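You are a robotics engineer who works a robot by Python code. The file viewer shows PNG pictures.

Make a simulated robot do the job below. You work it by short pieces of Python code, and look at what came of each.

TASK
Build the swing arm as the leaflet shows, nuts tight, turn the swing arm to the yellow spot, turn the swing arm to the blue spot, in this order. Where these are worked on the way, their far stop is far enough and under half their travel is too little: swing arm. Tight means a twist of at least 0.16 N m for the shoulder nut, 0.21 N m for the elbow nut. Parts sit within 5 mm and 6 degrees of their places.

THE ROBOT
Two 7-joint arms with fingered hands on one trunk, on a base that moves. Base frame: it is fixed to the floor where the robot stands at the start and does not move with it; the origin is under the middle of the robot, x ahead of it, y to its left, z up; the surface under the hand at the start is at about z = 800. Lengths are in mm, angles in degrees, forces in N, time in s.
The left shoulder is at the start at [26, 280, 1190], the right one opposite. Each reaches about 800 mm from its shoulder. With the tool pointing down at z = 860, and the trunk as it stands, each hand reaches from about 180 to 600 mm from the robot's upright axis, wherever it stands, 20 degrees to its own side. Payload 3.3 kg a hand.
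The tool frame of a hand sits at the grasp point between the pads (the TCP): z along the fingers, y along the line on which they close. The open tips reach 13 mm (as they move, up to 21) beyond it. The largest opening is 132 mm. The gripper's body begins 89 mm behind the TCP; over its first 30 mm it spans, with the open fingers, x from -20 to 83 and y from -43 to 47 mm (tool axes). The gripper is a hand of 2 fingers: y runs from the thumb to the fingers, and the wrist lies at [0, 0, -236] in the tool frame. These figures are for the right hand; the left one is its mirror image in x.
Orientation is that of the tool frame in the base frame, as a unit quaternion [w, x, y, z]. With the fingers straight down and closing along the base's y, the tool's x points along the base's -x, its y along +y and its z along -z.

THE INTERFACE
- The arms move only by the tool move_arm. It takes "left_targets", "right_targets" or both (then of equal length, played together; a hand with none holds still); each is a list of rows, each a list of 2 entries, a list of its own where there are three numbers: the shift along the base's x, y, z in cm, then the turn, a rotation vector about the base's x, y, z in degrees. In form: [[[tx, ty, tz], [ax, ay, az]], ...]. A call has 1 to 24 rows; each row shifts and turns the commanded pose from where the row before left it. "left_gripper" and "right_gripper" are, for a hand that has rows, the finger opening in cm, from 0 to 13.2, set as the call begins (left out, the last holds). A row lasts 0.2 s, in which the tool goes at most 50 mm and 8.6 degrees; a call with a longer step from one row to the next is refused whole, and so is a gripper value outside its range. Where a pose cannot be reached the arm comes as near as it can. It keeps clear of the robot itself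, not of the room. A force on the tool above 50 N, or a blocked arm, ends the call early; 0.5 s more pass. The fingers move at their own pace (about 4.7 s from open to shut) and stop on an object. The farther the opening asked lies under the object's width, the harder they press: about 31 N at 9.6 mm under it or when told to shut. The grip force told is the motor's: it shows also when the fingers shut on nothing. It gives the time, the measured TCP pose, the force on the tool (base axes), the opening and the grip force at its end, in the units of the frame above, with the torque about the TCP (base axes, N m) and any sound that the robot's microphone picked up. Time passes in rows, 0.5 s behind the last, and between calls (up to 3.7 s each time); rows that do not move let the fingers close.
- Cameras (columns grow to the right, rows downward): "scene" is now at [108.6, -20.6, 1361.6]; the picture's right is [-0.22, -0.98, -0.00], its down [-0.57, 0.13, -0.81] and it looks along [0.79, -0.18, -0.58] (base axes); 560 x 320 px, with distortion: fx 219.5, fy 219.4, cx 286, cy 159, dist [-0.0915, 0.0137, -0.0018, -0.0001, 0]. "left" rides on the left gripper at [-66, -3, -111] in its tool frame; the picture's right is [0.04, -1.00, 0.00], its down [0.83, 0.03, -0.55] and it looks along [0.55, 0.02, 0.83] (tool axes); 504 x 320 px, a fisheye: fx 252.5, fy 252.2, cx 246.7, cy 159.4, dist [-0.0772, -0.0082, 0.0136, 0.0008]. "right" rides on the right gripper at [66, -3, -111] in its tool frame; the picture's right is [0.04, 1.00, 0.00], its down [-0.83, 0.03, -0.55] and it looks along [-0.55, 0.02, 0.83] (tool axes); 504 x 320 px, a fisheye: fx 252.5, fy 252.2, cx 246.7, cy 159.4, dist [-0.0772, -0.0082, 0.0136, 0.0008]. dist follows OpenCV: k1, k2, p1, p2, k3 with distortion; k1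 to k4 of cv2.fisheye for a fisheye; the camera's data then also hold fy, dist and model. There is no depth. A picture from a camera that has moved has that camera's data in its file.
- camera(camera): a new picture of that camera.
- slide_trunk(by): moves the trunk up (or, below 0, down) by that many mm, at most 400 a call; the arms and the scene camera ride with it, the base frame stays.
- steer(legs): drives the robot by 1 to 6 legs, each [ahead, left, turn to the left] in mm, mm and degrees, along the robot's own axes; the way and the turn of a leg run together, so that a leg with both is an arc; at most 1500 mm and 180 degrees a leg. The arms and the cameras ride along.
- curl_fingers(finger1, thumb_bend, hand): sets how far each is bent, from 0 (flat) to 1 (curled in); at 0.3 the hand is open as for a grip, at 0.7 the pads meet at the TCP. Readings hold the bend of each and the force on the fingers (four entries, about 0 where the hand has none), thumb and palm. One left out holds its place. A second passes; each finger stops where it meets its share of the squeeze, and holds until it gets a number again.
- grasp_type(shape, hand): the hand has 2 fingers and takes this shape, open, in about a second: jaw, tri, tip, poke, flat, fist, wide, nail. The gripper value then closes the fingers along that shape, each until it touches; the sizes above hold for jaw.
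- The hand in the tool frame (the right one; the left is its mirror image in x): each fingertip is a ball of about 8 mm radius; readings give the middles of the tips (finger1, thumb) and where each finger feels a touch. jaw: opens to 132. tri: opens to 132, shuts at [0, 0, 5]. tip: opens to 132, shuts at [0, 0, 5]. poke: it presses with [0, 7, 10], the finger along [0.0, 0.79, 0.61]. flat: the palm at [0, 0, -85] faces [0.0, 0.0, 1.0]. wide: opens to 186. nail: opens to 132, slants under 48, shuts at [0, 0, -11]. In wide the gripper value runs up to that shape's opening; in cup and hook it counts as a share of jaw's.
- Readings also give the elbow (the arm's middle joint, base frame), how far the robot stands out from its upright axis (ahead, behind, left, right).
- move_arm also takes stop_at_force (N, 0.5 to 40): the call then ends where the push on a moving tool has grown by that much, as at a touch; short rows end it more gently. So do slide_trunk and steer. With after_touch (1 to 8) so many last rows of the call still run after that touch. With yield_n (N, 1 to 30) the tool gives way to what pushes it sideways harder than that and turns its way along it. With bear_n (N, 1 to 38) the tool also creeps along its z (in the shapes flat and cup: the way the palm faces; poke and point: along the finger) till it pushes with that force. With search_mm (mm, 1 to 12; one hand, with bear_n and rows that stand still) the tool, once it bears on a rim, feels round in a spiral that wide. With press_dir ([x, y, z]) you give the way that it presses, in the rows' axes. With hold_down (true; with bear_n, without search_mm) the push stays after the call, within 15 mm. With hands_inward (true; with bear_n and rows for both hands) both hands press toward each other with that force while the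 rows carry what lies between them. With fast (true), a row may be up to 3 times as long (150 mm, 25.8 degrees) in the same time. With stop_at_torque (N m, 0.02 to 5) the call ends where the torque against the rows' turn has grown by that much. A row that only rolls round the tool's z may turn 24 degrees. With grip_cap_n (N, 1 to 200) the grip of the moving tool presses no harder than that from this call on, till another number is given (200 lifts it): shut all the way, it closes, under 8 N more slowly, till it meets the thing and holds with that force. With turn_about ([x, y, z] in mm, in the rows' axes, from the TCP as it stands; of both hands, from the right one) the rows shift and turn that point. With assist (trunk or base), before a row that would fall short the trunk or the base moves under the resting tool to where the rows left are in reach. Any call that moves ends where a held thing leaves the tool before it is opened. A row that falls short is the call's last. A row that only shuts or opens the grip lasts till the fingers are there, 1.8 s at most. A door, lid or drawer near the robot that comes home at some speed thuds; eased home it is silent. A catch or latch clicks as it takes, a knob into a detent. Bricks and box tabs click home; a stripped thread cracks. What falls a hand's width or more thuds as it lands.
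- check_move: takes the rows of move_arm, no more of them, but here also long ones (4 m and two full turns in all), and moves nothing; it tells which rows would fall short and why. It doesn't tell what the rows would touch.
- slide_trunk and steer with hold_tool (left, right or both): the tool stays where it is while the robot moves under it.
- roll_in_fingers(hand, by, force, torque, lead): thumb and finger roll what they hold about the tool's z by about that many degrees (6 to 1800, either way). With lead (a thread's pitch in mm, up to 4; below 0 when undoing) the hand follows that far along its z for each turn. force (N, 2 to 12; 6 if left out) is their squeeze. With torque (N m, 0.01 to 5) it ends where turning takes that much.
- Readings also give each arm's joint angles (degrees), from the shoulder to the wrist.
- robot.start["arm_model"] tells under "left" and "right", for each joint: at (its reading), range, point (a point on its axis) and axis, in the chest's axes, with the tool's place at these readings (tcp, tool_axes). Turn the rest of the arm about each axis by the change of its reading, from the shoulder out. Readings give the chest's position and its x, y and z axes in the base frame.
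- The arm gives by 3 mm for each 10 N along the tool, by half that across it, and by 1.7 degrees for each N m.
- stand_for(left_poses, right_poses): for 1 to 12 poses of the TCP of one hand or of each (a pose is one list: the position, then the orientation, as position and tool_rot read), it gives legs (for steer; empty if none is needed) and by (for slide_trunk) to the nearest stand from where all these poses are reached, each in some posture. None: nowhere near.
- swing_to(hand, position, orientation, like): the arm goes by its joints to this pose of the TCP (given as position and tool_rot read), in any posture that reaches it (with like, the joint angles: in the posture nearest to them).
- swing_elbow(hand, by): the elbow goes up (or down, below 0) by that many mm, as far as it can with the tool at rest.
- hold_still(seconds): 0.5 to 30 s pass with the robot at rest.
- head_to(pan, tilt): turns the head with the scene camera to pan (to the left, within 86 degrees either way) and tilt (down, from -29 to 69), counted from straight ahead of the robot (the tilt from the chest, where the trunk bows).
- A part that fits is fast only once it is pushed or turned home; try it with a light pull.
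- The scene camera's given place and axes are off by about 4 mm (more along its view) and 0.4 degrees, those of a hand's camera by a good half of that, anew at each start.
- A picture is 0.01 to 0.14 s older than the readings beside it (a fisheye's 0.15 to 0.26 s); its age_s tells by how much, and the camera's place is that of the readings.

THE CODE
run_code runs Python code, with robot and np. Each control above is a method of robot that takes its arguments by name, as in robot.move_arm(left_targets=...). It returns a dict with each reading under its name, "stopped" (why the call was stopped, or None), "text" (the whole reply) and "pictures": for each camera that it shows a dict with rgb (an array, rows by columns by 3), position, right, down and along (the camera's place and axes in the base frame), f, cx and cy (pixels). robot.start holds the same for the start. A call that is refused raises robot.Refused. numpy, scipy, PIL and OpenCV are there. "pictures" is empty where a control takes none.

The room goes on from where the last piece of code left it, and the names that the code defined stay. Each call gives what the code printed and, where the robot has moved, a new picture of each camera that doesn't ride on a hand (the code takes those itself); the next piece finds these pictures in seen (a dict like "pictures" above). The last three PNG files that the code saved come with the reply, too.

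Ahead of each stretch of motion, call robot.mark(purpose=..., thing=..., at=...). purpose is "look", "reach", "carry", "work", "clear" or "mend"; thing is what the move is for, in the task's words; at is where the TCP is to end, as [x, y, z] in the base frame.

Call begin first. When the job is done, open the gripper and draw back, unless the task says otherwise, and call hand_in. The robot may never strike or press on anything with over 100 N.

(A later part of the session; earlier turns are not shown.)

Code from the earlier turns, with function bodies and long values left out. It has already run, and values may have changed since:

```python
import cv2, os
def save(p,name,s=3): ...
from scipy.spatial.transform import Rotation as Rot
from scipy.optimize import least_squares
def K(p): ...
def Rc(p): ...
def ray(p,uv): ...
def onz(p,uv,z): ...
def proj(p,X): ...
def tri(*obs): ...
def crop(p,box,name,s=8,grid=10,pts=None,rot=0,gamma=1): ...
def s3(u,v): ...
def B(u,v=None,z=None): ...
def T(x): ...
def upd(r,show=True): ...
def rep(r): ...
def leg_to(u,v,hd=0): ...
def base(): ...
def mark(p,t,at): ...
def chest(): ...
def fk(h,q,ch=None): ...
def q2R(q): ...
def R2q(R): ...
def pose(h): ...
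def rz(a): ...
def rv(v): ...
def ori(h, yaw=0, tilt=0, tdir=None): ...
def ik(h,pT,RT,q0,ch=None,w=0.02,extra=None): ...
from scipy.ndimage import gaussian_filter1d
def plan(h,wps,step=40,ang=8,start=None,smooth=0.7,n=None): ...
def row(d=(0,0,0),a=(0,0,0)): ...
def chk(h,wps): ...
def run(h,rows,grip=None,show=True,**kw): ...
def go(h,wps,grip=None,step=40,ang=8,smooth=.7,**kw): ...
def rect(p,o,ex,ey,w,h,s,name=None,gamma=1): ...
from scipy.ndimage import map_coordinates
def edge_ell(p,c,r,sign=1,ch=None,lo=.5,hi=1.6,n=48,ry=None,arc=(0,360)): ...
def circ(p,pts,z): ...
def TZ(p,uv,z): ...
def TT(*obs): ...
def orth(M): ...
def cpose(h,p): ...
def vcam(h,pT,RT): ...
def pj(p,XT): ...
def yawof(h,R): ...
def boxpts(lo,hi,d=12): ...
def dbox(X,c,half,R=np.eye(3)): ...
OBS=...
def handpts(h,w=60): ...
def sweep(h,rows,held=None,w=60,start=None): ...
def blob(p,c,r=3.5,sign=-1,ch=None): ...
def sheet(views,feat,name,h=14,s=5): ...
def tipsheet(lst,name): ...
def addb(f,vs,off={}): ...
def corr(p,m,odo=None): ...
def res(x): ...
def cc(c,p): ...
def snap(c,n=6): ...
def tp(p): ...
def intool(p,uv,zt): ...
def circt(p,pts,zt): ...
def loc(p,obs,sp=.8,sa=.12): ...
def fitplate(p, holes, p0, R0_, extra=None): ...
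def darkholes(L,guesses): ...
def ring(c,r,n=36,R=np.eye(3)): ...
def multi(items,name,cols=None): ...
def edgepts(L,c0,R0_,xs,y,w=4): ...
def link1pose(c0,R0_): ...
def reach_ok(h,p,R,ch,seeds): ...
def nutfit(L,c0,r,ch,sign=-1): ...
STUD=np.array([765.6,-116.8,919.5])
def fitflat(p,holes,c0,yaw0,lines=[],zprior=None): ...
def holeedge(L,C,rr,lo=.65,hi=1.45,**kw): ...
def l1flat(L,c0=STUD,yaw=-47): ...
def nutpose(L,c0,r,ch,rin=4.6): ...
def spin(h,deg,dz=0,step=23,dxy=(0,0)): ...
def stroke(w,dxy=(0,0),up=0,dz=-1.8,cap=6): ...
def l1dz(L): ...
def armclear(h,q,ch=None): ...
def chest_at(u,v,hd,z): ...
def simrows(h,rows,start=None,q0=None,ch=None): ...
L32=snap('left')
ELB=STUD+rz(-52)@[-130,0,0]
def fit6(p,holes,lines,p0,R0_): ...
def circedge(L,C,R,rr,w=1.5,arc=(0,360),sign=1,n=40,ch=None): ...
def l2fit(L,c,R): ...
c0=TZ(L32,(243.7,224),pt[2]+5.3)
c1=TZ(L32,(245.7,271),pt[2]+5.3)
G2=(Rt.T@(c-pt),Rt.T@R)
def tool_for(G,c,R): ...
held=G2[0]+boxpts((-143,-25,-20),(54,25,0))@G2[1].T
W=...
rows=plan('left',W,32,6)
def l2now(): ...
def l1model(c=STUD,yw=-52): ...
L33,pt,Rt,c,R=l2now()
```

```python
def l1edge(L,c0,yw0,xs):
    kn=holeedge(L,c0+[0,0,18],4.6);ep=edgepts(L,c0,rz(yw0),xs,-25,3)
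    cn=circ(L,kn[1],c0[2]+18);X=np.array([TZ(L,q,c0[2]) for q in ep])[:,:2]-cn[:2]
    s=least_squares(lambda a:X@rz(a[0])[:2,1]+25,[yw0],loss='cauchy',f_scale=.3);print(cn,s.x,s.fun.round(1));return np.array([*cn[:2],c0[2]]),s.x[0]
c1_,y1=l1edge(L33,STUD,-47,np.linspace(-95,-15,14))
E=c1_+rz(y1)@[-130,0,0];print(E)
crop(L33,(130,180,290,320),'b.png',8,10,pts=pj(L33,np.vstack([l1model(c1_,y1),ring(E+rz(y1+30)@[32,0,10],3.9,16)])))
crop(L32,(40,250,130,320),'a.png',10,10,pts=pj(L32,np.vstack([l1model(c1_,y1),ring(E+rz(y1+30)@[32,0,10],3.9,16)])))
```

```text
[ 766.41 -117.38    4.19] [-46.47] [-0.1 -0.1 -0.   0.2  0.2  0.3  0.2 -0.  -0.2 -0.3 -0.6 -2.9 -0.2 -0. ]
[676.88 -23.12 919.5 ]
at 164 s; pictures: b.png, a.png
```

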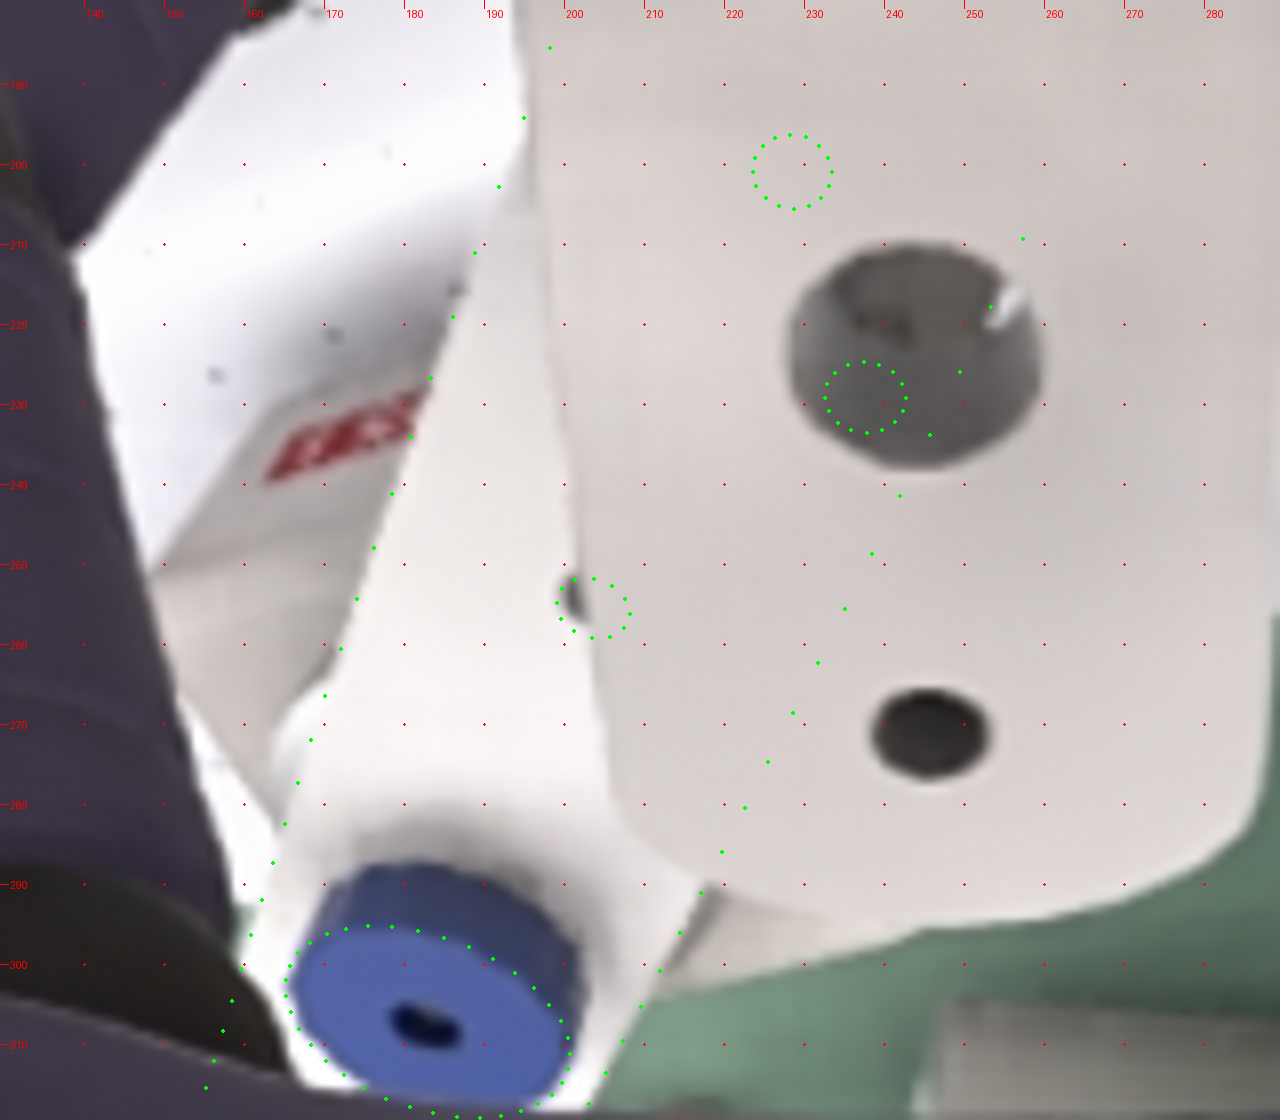

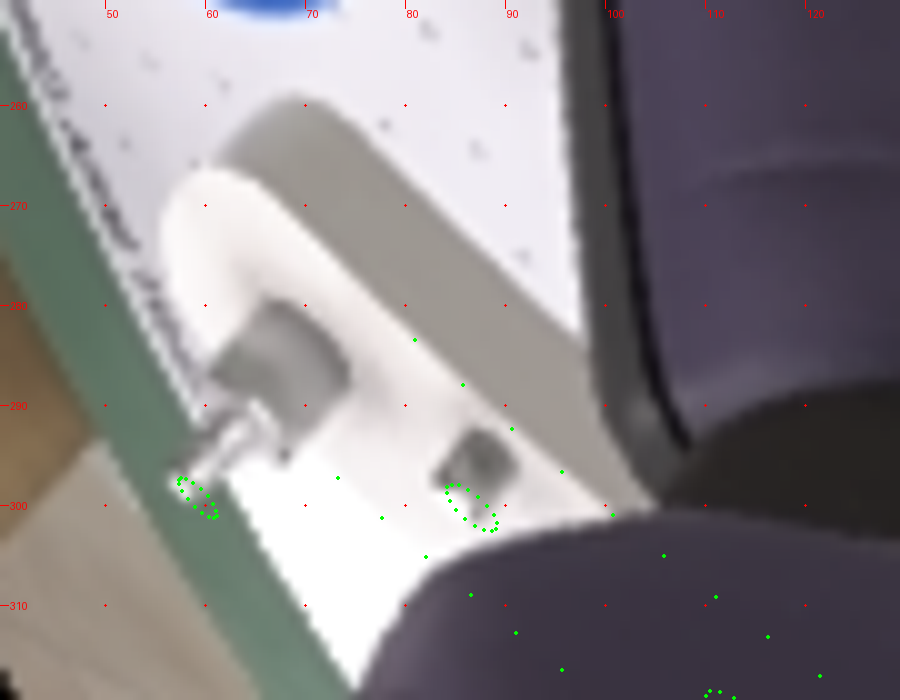

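```python
G2=(Rt.T@(c-pt),Rt.T@R);ELB=np.array([676.5,-22.6,919.5])
Rg=rz(-16.7)@rv([.3,0,0])
rows=plan('left',[tool_for(G2,ELB+[0,0,58],Rg)],8,3,start=(pt,Rt))+[row((0,0,-5))]*3+[row()]*2
r=run('left',rows,stop_at_force=3)
```

```text
t 166.1 stopped: None
   left_mean force : [0.05, 0.04, -1.79]
   left_touch : [[0.0, 26.3, 5.5], [0.7, -23.8, 3.7]]
   right_mean force : [0.12, -0.03, -0.17]
   left joints allow a turn about the tool's z of : [230.0, -110.0]
   left T [637.9 -10.7 955.4] F [-0.5 -0.1 -1.6] M [-0.03 -0.01 -0.01] w 44.5 g 28.2 j [  70   87 -114  113  -61    3   57]
   right T [ 257.7 -607.1 1392.8] F [0.4 0.7 0.6] M [0.01 0.   0.04] w 131.9 g 0.1 j [ 156   19 -125   94  -84   60   58]
at 166 s; pictures: scene
```

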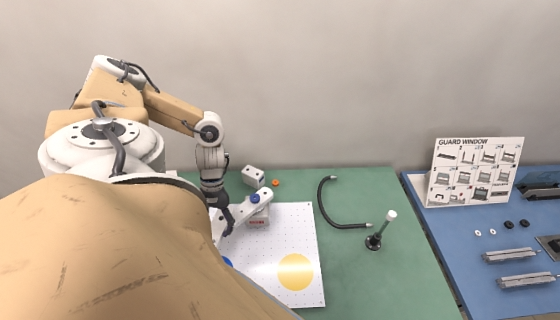

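```python
L34,pt,Rt,c,R=l2now();hb=c+R@[0,0,-20];print(hb)
c1_,y1=l1edge(L34,STUD,-46.7,np.linspace(-95,-35,12)) if pj(L34,STUD+[0,0,18])[1]<312 else (STUD,-46.7)
multi([(L34,(220,200,268,248),16,5,pj(L34,np.vstack([ring(hb,8.28,R=R),ring([hb[0],hb[1],952.5],3.2,16)]))),(L34,(220,200,268,248),16,0,None,0,.6)],'a.png')
crop(L34,(130,180,290,320),'b.png',8,10,pts=pj(L34,l1model(c1_,y1)))
```

```text
forearm [676.3  -21.47 960.03] [-16.47  -0.03  -0.24] 0.13
[676.29 -21.55 940.03]
at 166 s; pictures: a.png, b.png
```

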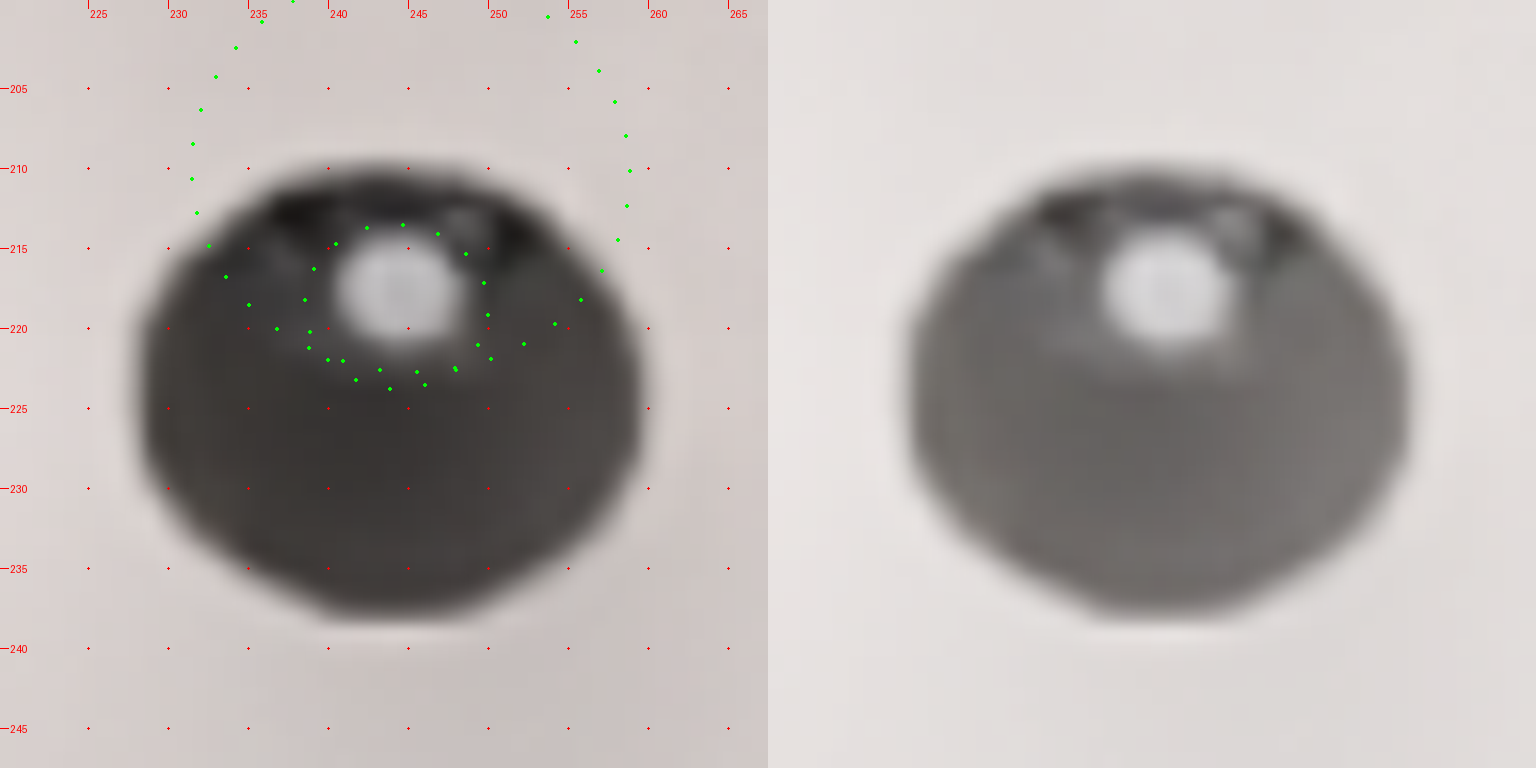

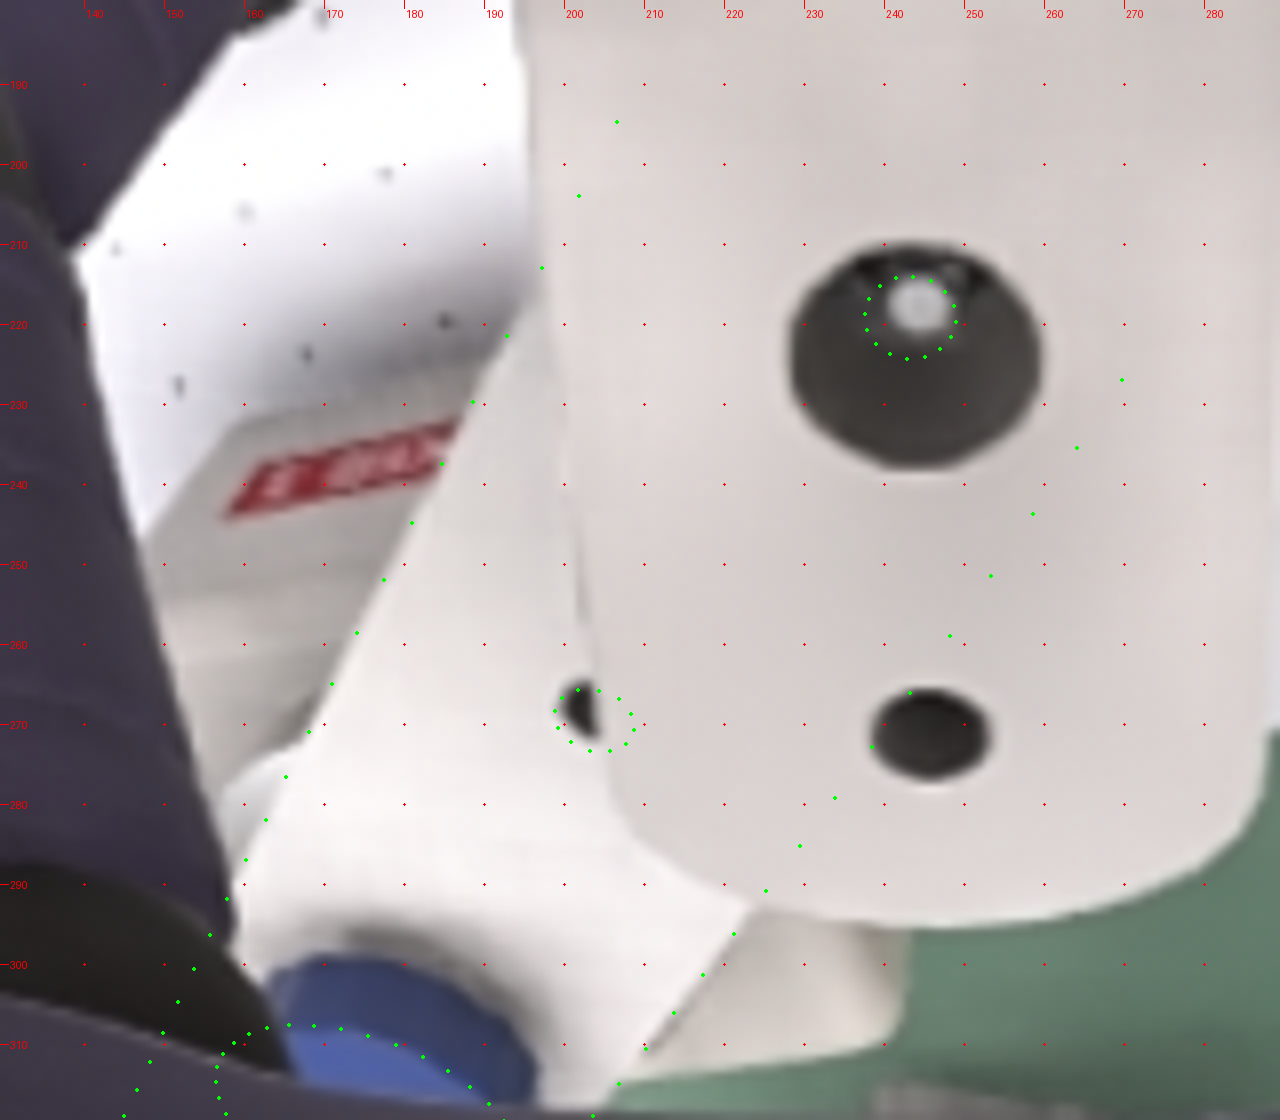

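```python
r=run('left',[row((0,0,-1.2))]*6+[row()]*2,stop_at_force=2.5)
L35,pt,Rt,c,R=l2now()
crop(L35,(130,180,290,320),'b.png',6,10)
```

```text
t 167.9 stopped: stopped in row 7 (left hand): the force on the tool changed by as much as was asked; the commanded pose now lies on the row's line, as far along as the tool got
   left_touch : [[0.4, 26.1, 5.3], [-0.6, -23.8, 4.0]]
   left joints allow a turn about the tool's z of : [230.0, -110.0]
   stopped in row 7 (left hand) : the force on the tool changed by as much as was asked; the commanded pose now lies on the row's line, as far along as the tool got
   left T [638.8 -11.2 950.7] F [-0.8  1.2 -0.3] M [-0.04 -0.06  0.05] w 44.5 g 28.0 j [  70   86 -114  112  -60    3   57]
   right T [ 257.7 -607.2 1392.7] F [0.3 0.2 0. ] M [ 0.02 -0.    0.01] w 131.9 g 0.0 j [ 156   18 -125   94  -84   60   58]
forearm [676.01 -22.43 959.52] [-16.39  -3.23   1.59] 0.13
at 168 s; pictures: scene, b.png
```

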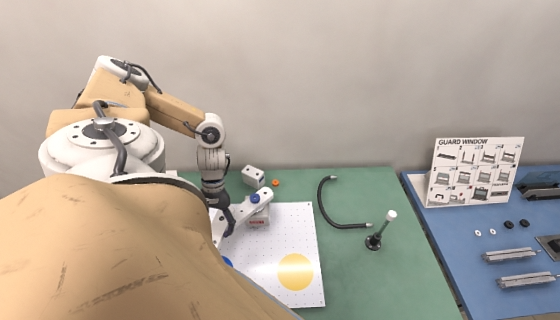

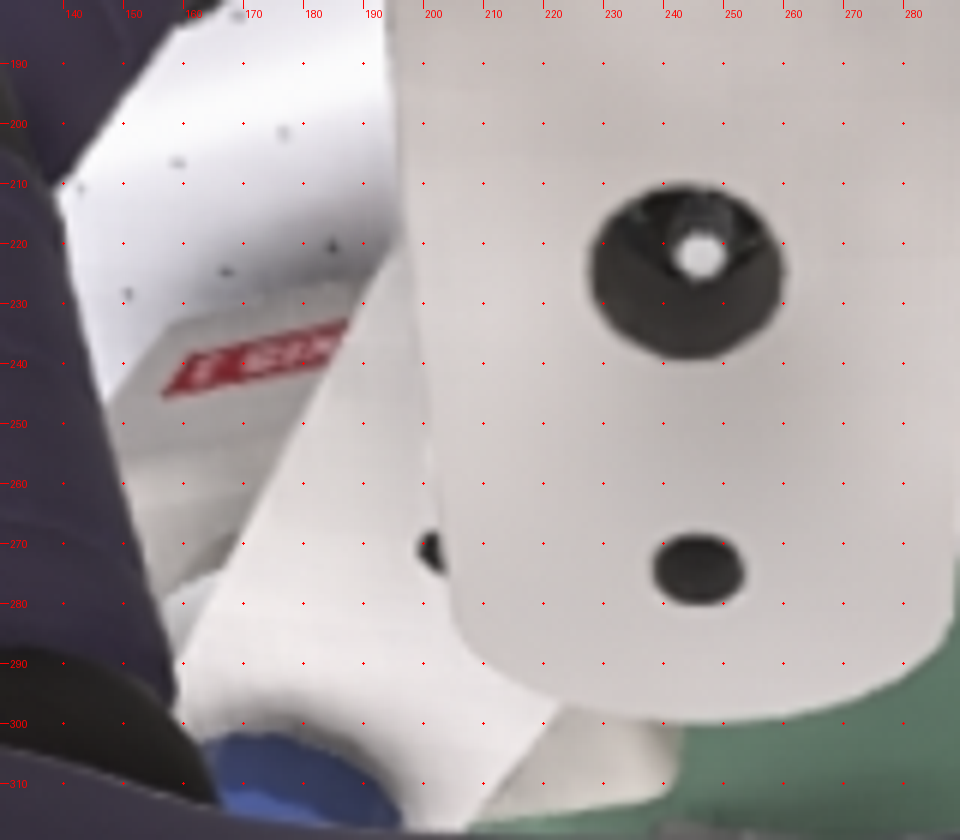

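```python
def elbow_off(uv0,ztip):
    L,pt,Rt,c,R=l2now();hb=c+R@[0,0,-20]
    uv=edge_ell(L,blob(L,uv0,6,sign=1),4,sign=-1)[0];X=TZ(L,uv,ztip if ztip>100 else c[2]+ztip);print('tip px',uv,X,'hole bottom',hb,'off(link axes)',rz(16.6)@(X-hb))
    multi([(L,(220,200,268,248),16,5,pj(L,np.vstack([ring(hb,8.28,R=R),ring([X[0],X[1],X[2]-13.3],7.9,20)]))),(L,(220,200,268,248),16,0,None,0,.5)],'a.png')
    return L,pt,Rt,c,R,hb,X
L36,pt,Rt,c,R,hb,X=elbow_off((246.3,222),952.5)
print(pt,tp(L34)[0],tp(L35)[0])
def shift(La,Lb,box):
    x0,y0,x1,y1=box;f=lambda L:cv2.resize(L['rgb'].mean(2).astype(np.float32),None,fx=8,fy=8,interpolation=cv2.INTER_CUBIC)
    A=f(La)[y0*8:y1*8,x0*8:x1*8];Bm=f(Lb)[(y0-8)*8:(y1+8)*8,(x0-8)*8:(x1+8)*8]
    return np.array(cv2.minMaxLoc(cv2.matchTemplate(Bm,A,cv2.TM_CCOEFF_NORMED))[3])/8-8
for bx in[(157,232,178,246),(232,300,246,312),(318,74,334,90),(30,108,46,124)]:print(shift(L34,L36,bx))
```

```text
forearm [676.03 -22.44 959.5 ] [-16.41  -3.2    1.06] 0.14
tip px [246.34 222.27] [677.69 -21.89 952.5 ] hole bottom [677.21 -22.4  939.54] off(link axes) [ 0.32  0.63 12.96]
[638.06 -10.81 951.53] [637.87  -9.58 954.44] [638.06 -10.81 951.53]
[-0.88  1.25]
[0.12 2.25]
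[ 2.12 -1.  ]
[-1.88 -1.62]
at 168 s; pictures: a.png
```

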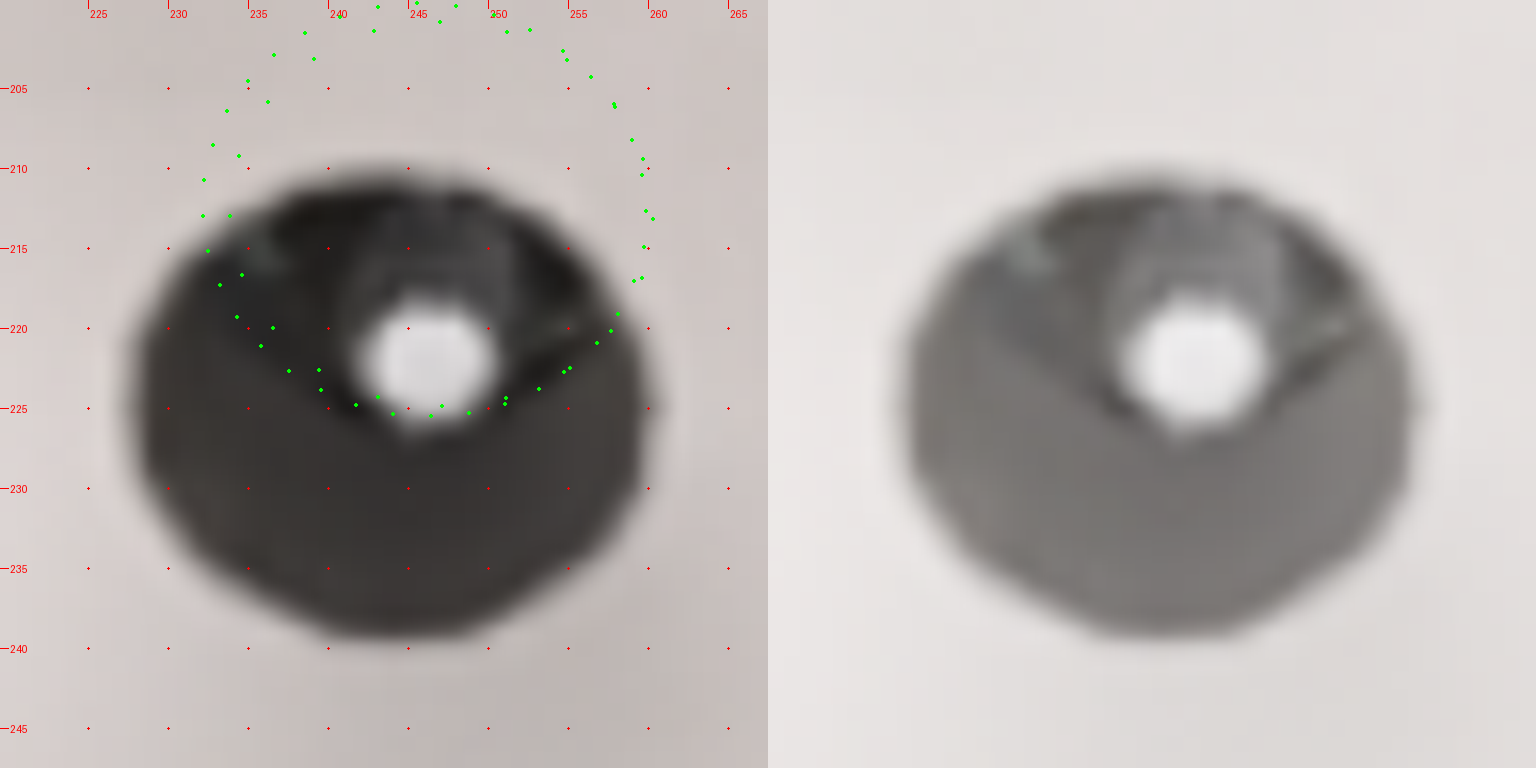

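```python
ex=rz(-16.6)@[1,0,0]
r=run('left',[row((0,0,2.2))]*2+[row(-1.0*ex)]+[row()]*3)
```

```text
t 169.2 stopped: None
   left_mean force : [-0.02, 0.07, -1.63]
   left_touch : [[0.6, 26.3, 5.3], [0.0, -24.3, 3.7]]
   right_mean force : [0.34, -0.18, 0.29]
   left joints allow a turn about the tool's z of : [230.0, -110.0]
   left T [637.6 -10.8 954.7] F [ 0.4 -0.1 -1.5] M [-0.01 -0.   -0.01] w 44.5 g 28.0 j [  70   86 -114  113  -61    3   57]
   right T [ 257.8 -607.2 1392.8] F [ 0.9  0.6 -0.4] M [-0.01  0.01 -0.01] w 131.9 g 0.2 j [ 156   19 -125   94  -84   60   58]
at 169 s; pictures: scene
```

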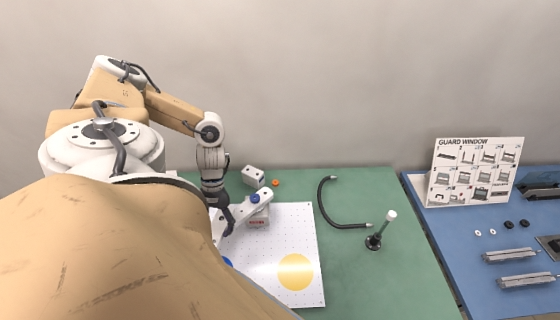

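```python
L37,pt,Rt,c,R,hb,X=elbow_off((244.5,218.5),952.5);print(pt)
for bx in[(157,232,178,246),(232,300,246,312),(318,74,334,90),(30,108,46,124)]:print(shift(L34,L37,bx))
```

```text
forearm [677.35 -22.05 959.39] [-16.58  -0.43  -0.14] 0.17
tip px [245.82 219.89] [677.98 -21.4  952.5 ] hole bottom [677.48 -22.14 939.39] off(link axes) [ 0.27  0.86 13.11]
[638.75 -10.02 954.14]
[0.   0.12]
[0.12 0.38]
[ 0.88 -0.38]
[-0.12  0.75]
at 169 s; pictures: a.png
```

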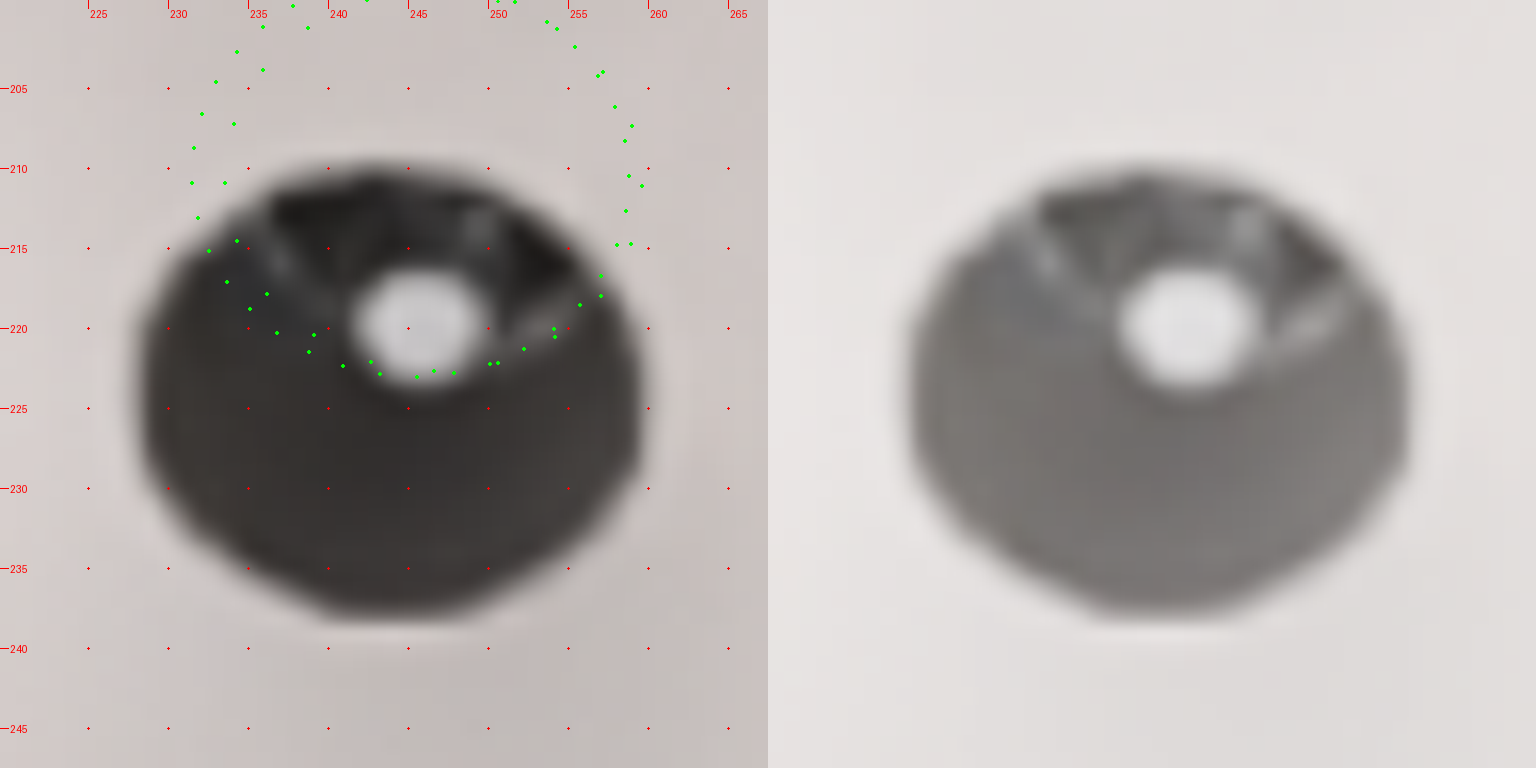

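```python
ey_=rz(-16.6)@[0,1,0]
r=run('left',[row(.85*ey_+[0,0,.4])]+[row()]*3,show=False)
L38,pt,Rt,c,R,hb,X=elbow_off((244.5,219.5),-7.2)
o=rz(16.6)@(X-hb)
if abs(o[1])<.3:
    r=run('left',[row((0,0,-.8))]*5+[row()]*2,stop_at_force=2.5)
    L39,pt,Rt,c,R=l2now();crop(L39,(130,180,290,320),'b.png',6,10)
```

```text
forearm [678.   -22.7  961.55] [-16.58  -0.5   -0.17] 0.18
tip px [244.21 218.68] [677.78 -22.72 954.35] hole bottom [678.15 -22.81 941.56] off(link axes) [-0.38 -0.02 12.8 ]
t 171.7 stopped: None
   left_mean force : [0.53, -0.59, -1.26]
   left_touch : [[0.1, 25.7, 5.0], [-1.0, -24.5, 3.9]]
   right_mean force : [0.22, -0.13, -0.23]
   left joints allow a turn about the tool's z of : [230.0, -110.0]
   left T [637.8 -10.1 950.4] F [ 0.4 -0.1 -1.6] M [ 0.01 -0.02  0.02] w 44.5 g 28.1 j [  69   86 -114  113  -60    3   57]
   right T [ 257.8 -607.2 1392.7] F [-0.   0.1  1.7] M [-0.03 -0.01  0.  ] w 131.9 g 0.2 j [ 156   19 -125   94  -84   60   58]
forearm [675.29 -21.3  958.48] [-16.55  -1.73  -0.16] 0.14
at 172 s; pictures: scene, a.png, b.png
```

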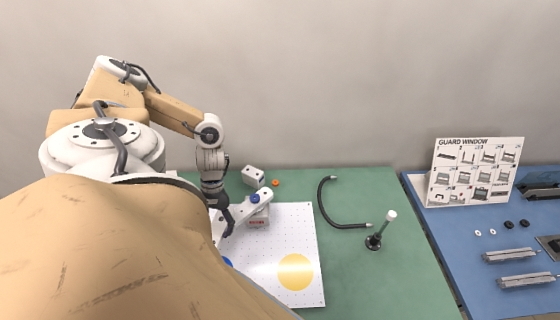

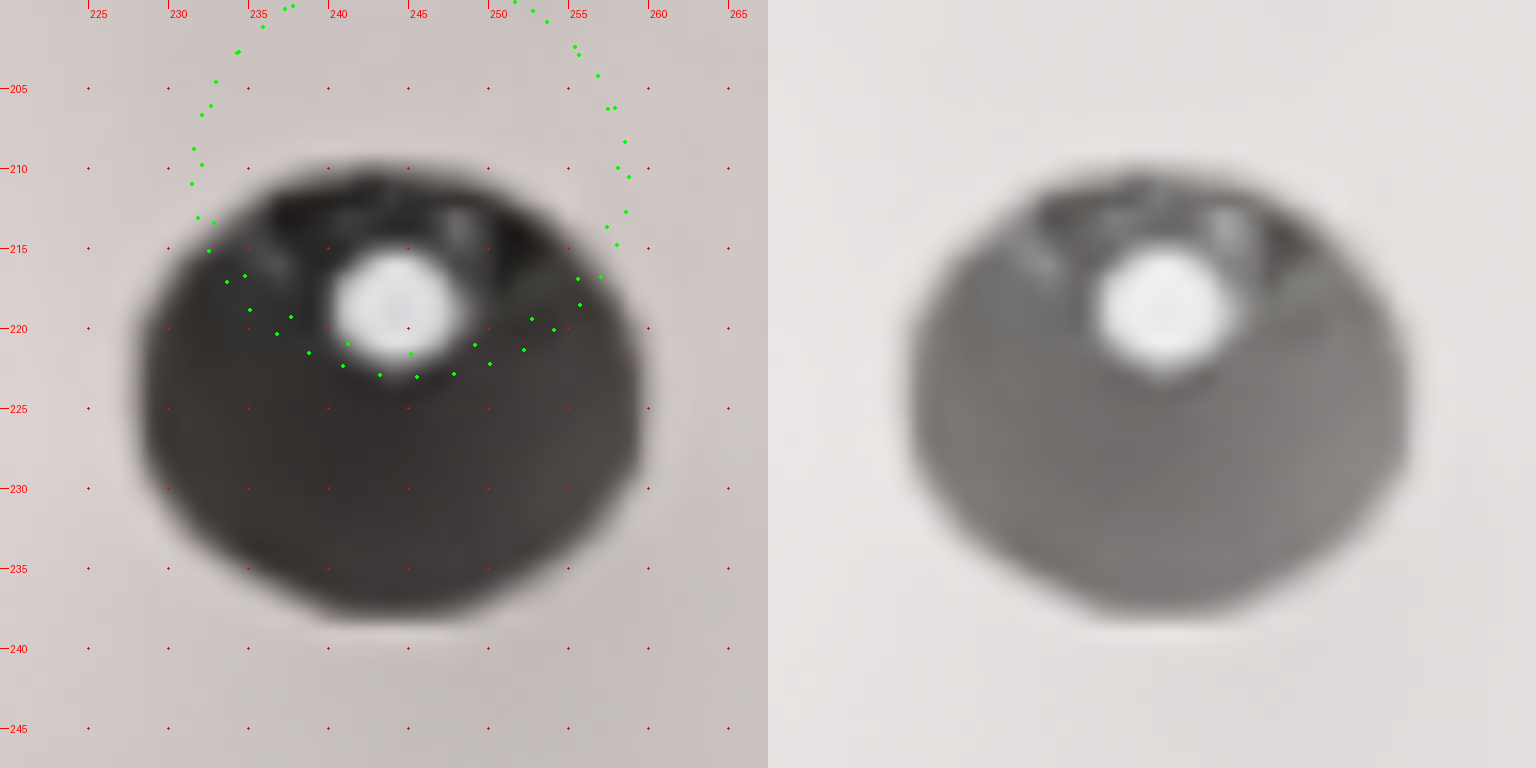

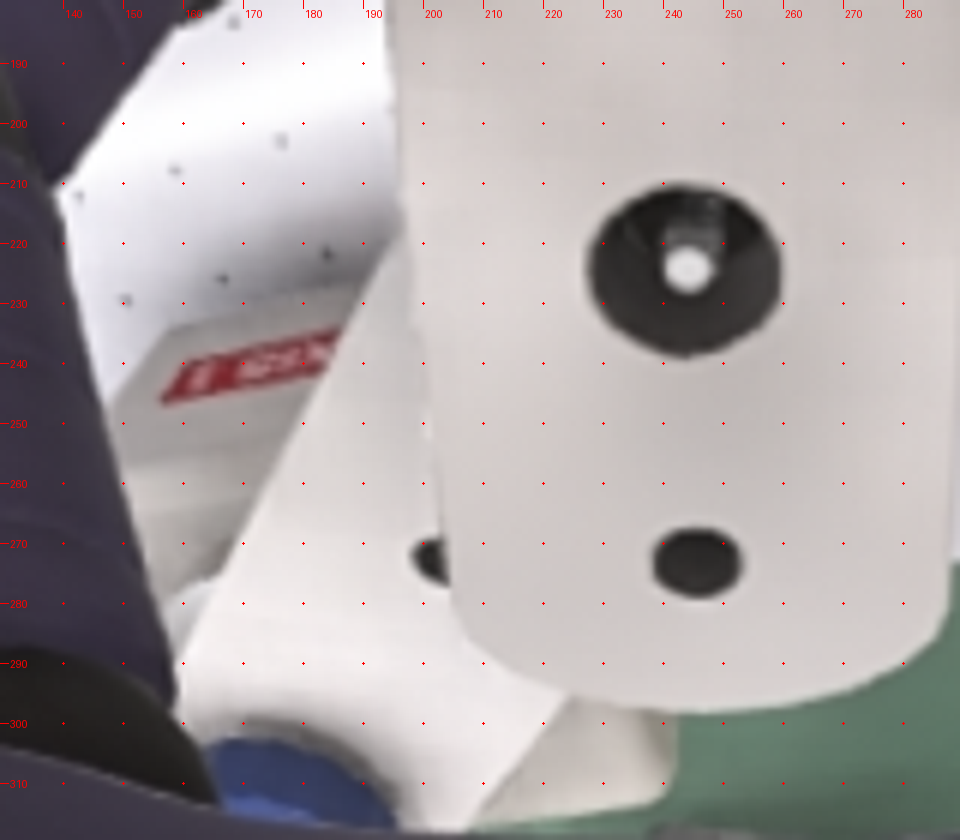

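```python
r=run('left',[row(.4*ex+[0,0,-.3],ey_*.6)]*2+[row((0,0,-1))]*3+[row()]*3,stop_at_force=2.5)
L40,pt,Rt,c,R=l2now();crop(L40,(130,180,290,320),'b.png',6,10)
```

```text
t 173.5 stopped: None
   left_mean force : [-0.3, 0.41, -1.6]
   left_touch : [[-0.1, 25.5, 4.9], [0.6, -23.6, 3.3]]
   right_mean force : [-0.19, -0.03, -0.19]
   left joints allow a turn about the tool's z of : [230.0, -110.0]
   left T [638.6 -10.7 948.3] F [ 0.4  1.2 -1.1] M [-0.01 -0.    0.01] w 44.5 g 27.8 j [  69   85 -114  111  -60    5   57]
   right T [ 257.8 -607.1 1392.8] F [ 0.2  0.4 -0.5] M [ 0.03 -0.03  0.04] w 131.9 g 0.0 j [ 156   19 -125   94  -84   60   58]
forearm [677.43 -22.38 952.86] [-16.5    0.56   1.03] 0.15
at 174 s; pictures: scene, b.png
```

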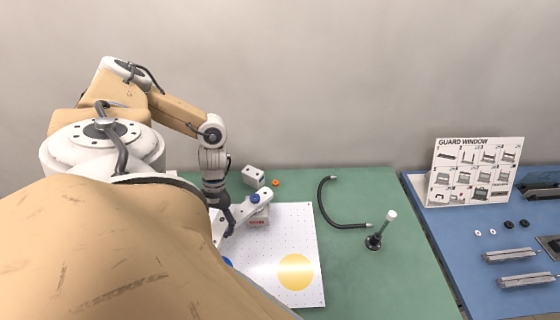

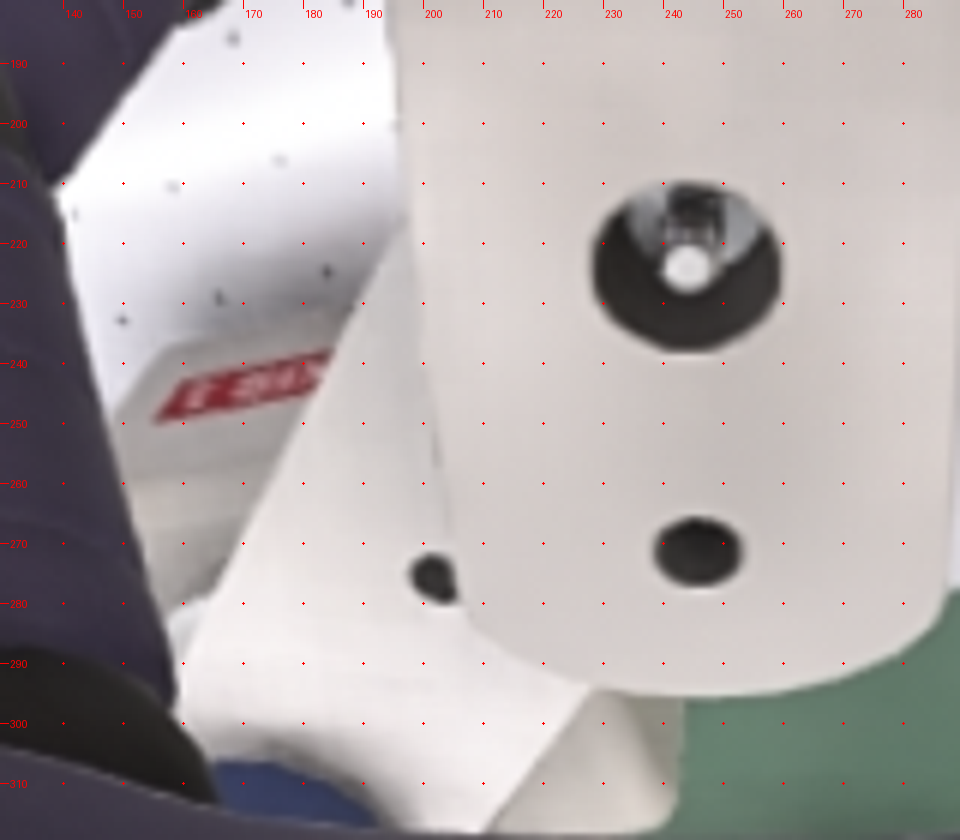

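```python
ep=edgepts(L40,STUD,rz(-46.7),np.linspace(-92,-25,16),-25,3);X=np.array([TZ(L40,q,919.5) for q in ep])[:,:2]
s=least_squares(lambda a:(X-STUD[:2])@rz(a[0])[:2,1]+a[1],[-46.7,25],loss='cauchy',f_scale=.2);print(s.x,s.fun.round(1))
print('by centres',np.degrees(np.arctan2(*(STUD-c)[[1,0]])))
r=run('left',[row((0,0,-1))]*7+[row()]*2,stop_at_force=2.5)
L41,pt,Rt,c,R=l2now();crop(L41,(130,180,290,320),'b.png',6,10)
```

```text
[-46.59  24.45] [-0.3 -0.2  0.1  0.3 -2.6  0.  -0.1  0.1  0.1  0.1  0.1 -0.1 -0.1 -2.2 -3.5 -3.5]
by centres -46.96104627358046
t 175.8 stopped: None
   left_mean force : [-0.96, 1.24, -1.16]
   left_touch : [[0.2, 25.4, 5.9], [0.6, -24.4, 3.5]]
   right_mean force : [0.14, 0.14, -0.28]
   left joints allow a turn about the tool's z of : [230.0, -110.0]
   left T [639.2 -10.1 940.9] F [-1.3  1.  -0.3] M [ 0.03 -0.01  0.05] w 44.5 g 28.2 j [  68   84 -115  109  -58    4   56]
   right T [ 257.6 -607.1 1392.7] F [ 0.2 -0.6 -0.7] M [-0.02 -0.    0.01] w 131.9 g 0.1 j [ 156   18 -125   94  -84   60   58]
forearm [676.05 -22.37 947.37] [-16.48  -0.63  -0.2 ] 0.16
at 176 s; pictures: scene, b.png
```

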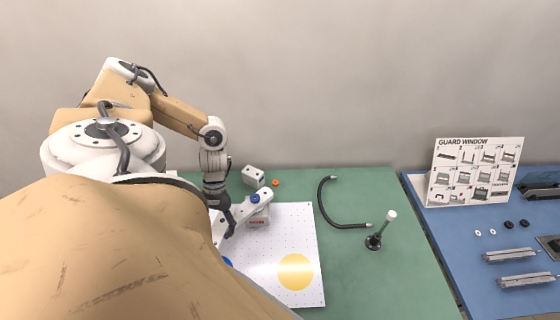

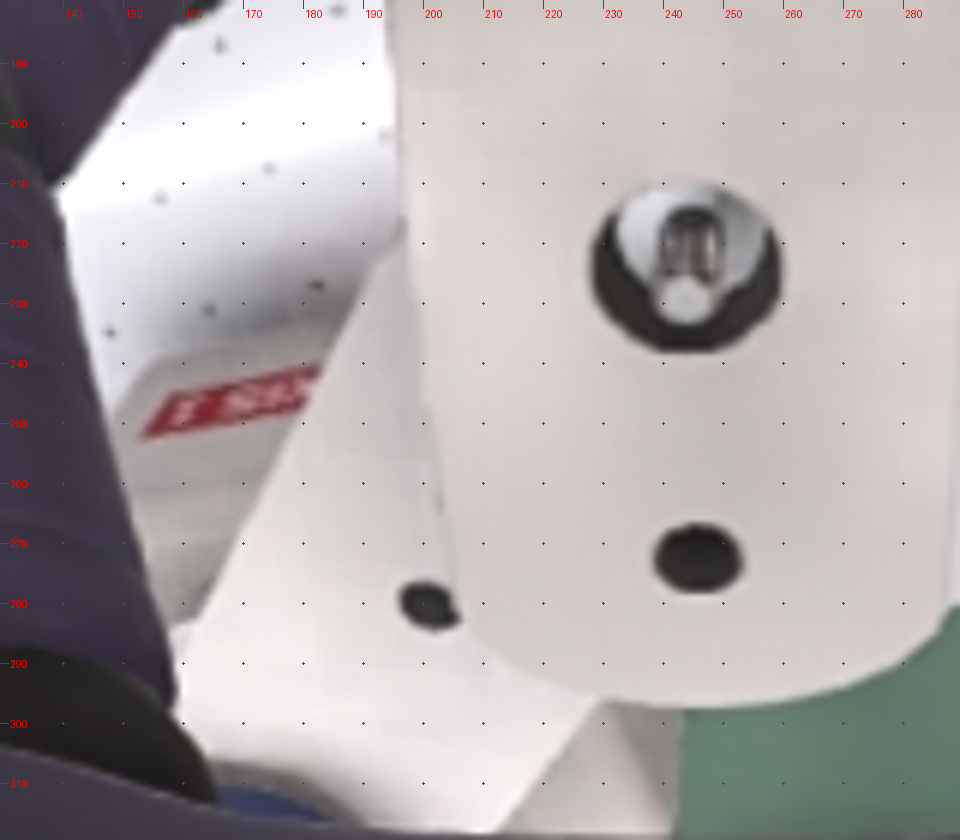

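```python
r=run('left',[row((-.35,.45,-.5))]+[row((0,0,-1))]*5+[row()]*2,stop_at_force=3)
L42,pt,Rt,c,R=l2now();crop(L42,(130,180,290,320),'b.png',6,10)
```

```text
t 177.6 stopped: None
   left_mean force : [0.36, -0.15, -1.59]
   left_touch : [[-0.1, 26.1, 5.1], [0.1, -23.9, 3.6]]
   right_mean force : [0.26, -0.16, 0.12]
   left joints allow a turn about the tool's z of : [230.0, -110.0]
   left T [638.   -9.2 935. ] F [ 0.  -0.1 -1.3] M [-0.    0.01 -0.02] w 44.5 g 27.9 j [  67   83 -115  108  -57    4   56]
   right T [ 257.8 -607.1 1392.8] F [ 0.5 -0.1  1. ] M [-0.    0.01  0.02] w 131.9 g 0.1 j [ 156   19 -125   94  -84   60   58]
forearm [676.09 -22.23 940.5 ] [-16.5   -0.3   -0.21] 0.13
at 178 s; pictures: scene, b.png
```

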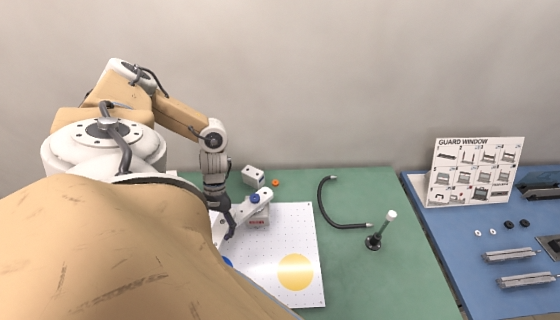

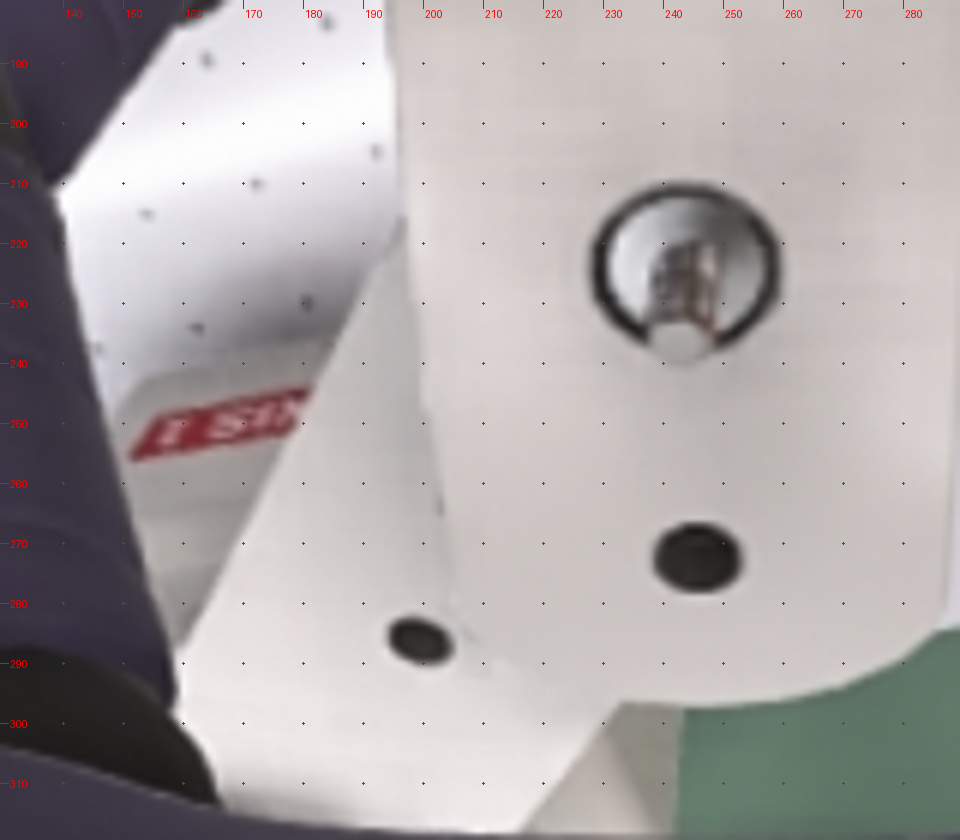

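```python
r=run('left',[row((0,0,-.7))]*3,stop_at_force=2.5)
mark('clear','forearm',[655,-15,1000])
r=run('left',[row()]*3,grip=64,show=False)
r=run('left',plan('left',[([645,-12,965],None),([660,-25,1000],ori('left',-8,-15))],20,5)+[row()]*2,show=False)
L43=snap('left');c,R=l2fit(L43,np.array([676.3,-22.3,939.5]),rz(-16.6));crop(L43,(0,0,504,320),'a.png',3,20)
ELB=np.array([676.5,-22.3,939.5])
OBS['link1']=(STUD+rz(-46.7)@[-43,0,0],np.array([118,25,20.]),rz(-46.7));OBS['estud']=(ELB+[0,0,8],np.array([15,15,10.]),np.eye(3));OBS['link2']=(ELB+rz(-16.6)@[-45,0,-5],np.array([99,25,15.]),rz(-16.6))
W=[([800,-110,1000],ori('left',35,-6)),([925.8,-183.2,990],ori('left',70))]
rows=plan('left',W,35,7);sweep('left',rows);q=simrows('left',rows);print(robot.check_move(left_targets=rows)['text'])
sweep('left',[row((0,0,-175))],w=45,start=W[-1])
```

```text
t 179.2 stopped: stopped in row 3 (left hand): the force on the tool changed by as much as was asked; the commanded pose now lies on the row's line, as far along as the tool got
   left_touch : [[-0.1, 25.9, 5.3], [0.3, -24.5, 4.2]]
   left joints allow a turn about the tool's z of : [230.0, -110.0]
   stopped in row 3 (left hand) : the force on the tool changed by as much as was asked; the commanded pose now lies on the row's line, as far along as the tool got
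   left T [638.  -11.1 933.7] F [ 0.4 -0.4  0.1] M [ 0.03 -0.05  0.01] w 44.5 g 28.2 j [  67   83 -115  108  -57    4   56]
   right T [ 257.7 -607.2 1392.8] F [ 0.4  0.1 -0.4] M [0.01 0.   0.04] w 131.9 g 0.0 j [ 156   19 -125   94  -84   60   58]
forearm [677.54 -23.45 940.56] [-16.48  -3.45   1.47] 0.21
12 rows {('hand', 'leaflet'): (88, 0), ('hand', 'ped'): (90, 8), ('hand', 'link1'): (43, 9), ('hand', 'estud'): (26, 0), ('hand', 'link2'): (34, 0), ('hand', 'box'): (114, 10)}
q end [  81.   46. -108.   37.  -70.   15.  116.] max err 0.0 arm clear 187
every row is in reach
left fingertips at the last pose, as now bent (base frame): [[886.0, -429.0, 986.0], [819.0, -383.0, 987.0]]
1 rows {('hand', 'ped'): (49, 0), ('hand', 'link1'): (35, 0), ('hand', 'box'): (38, 0)}
at 182 s; pictures: scene, a.png
```

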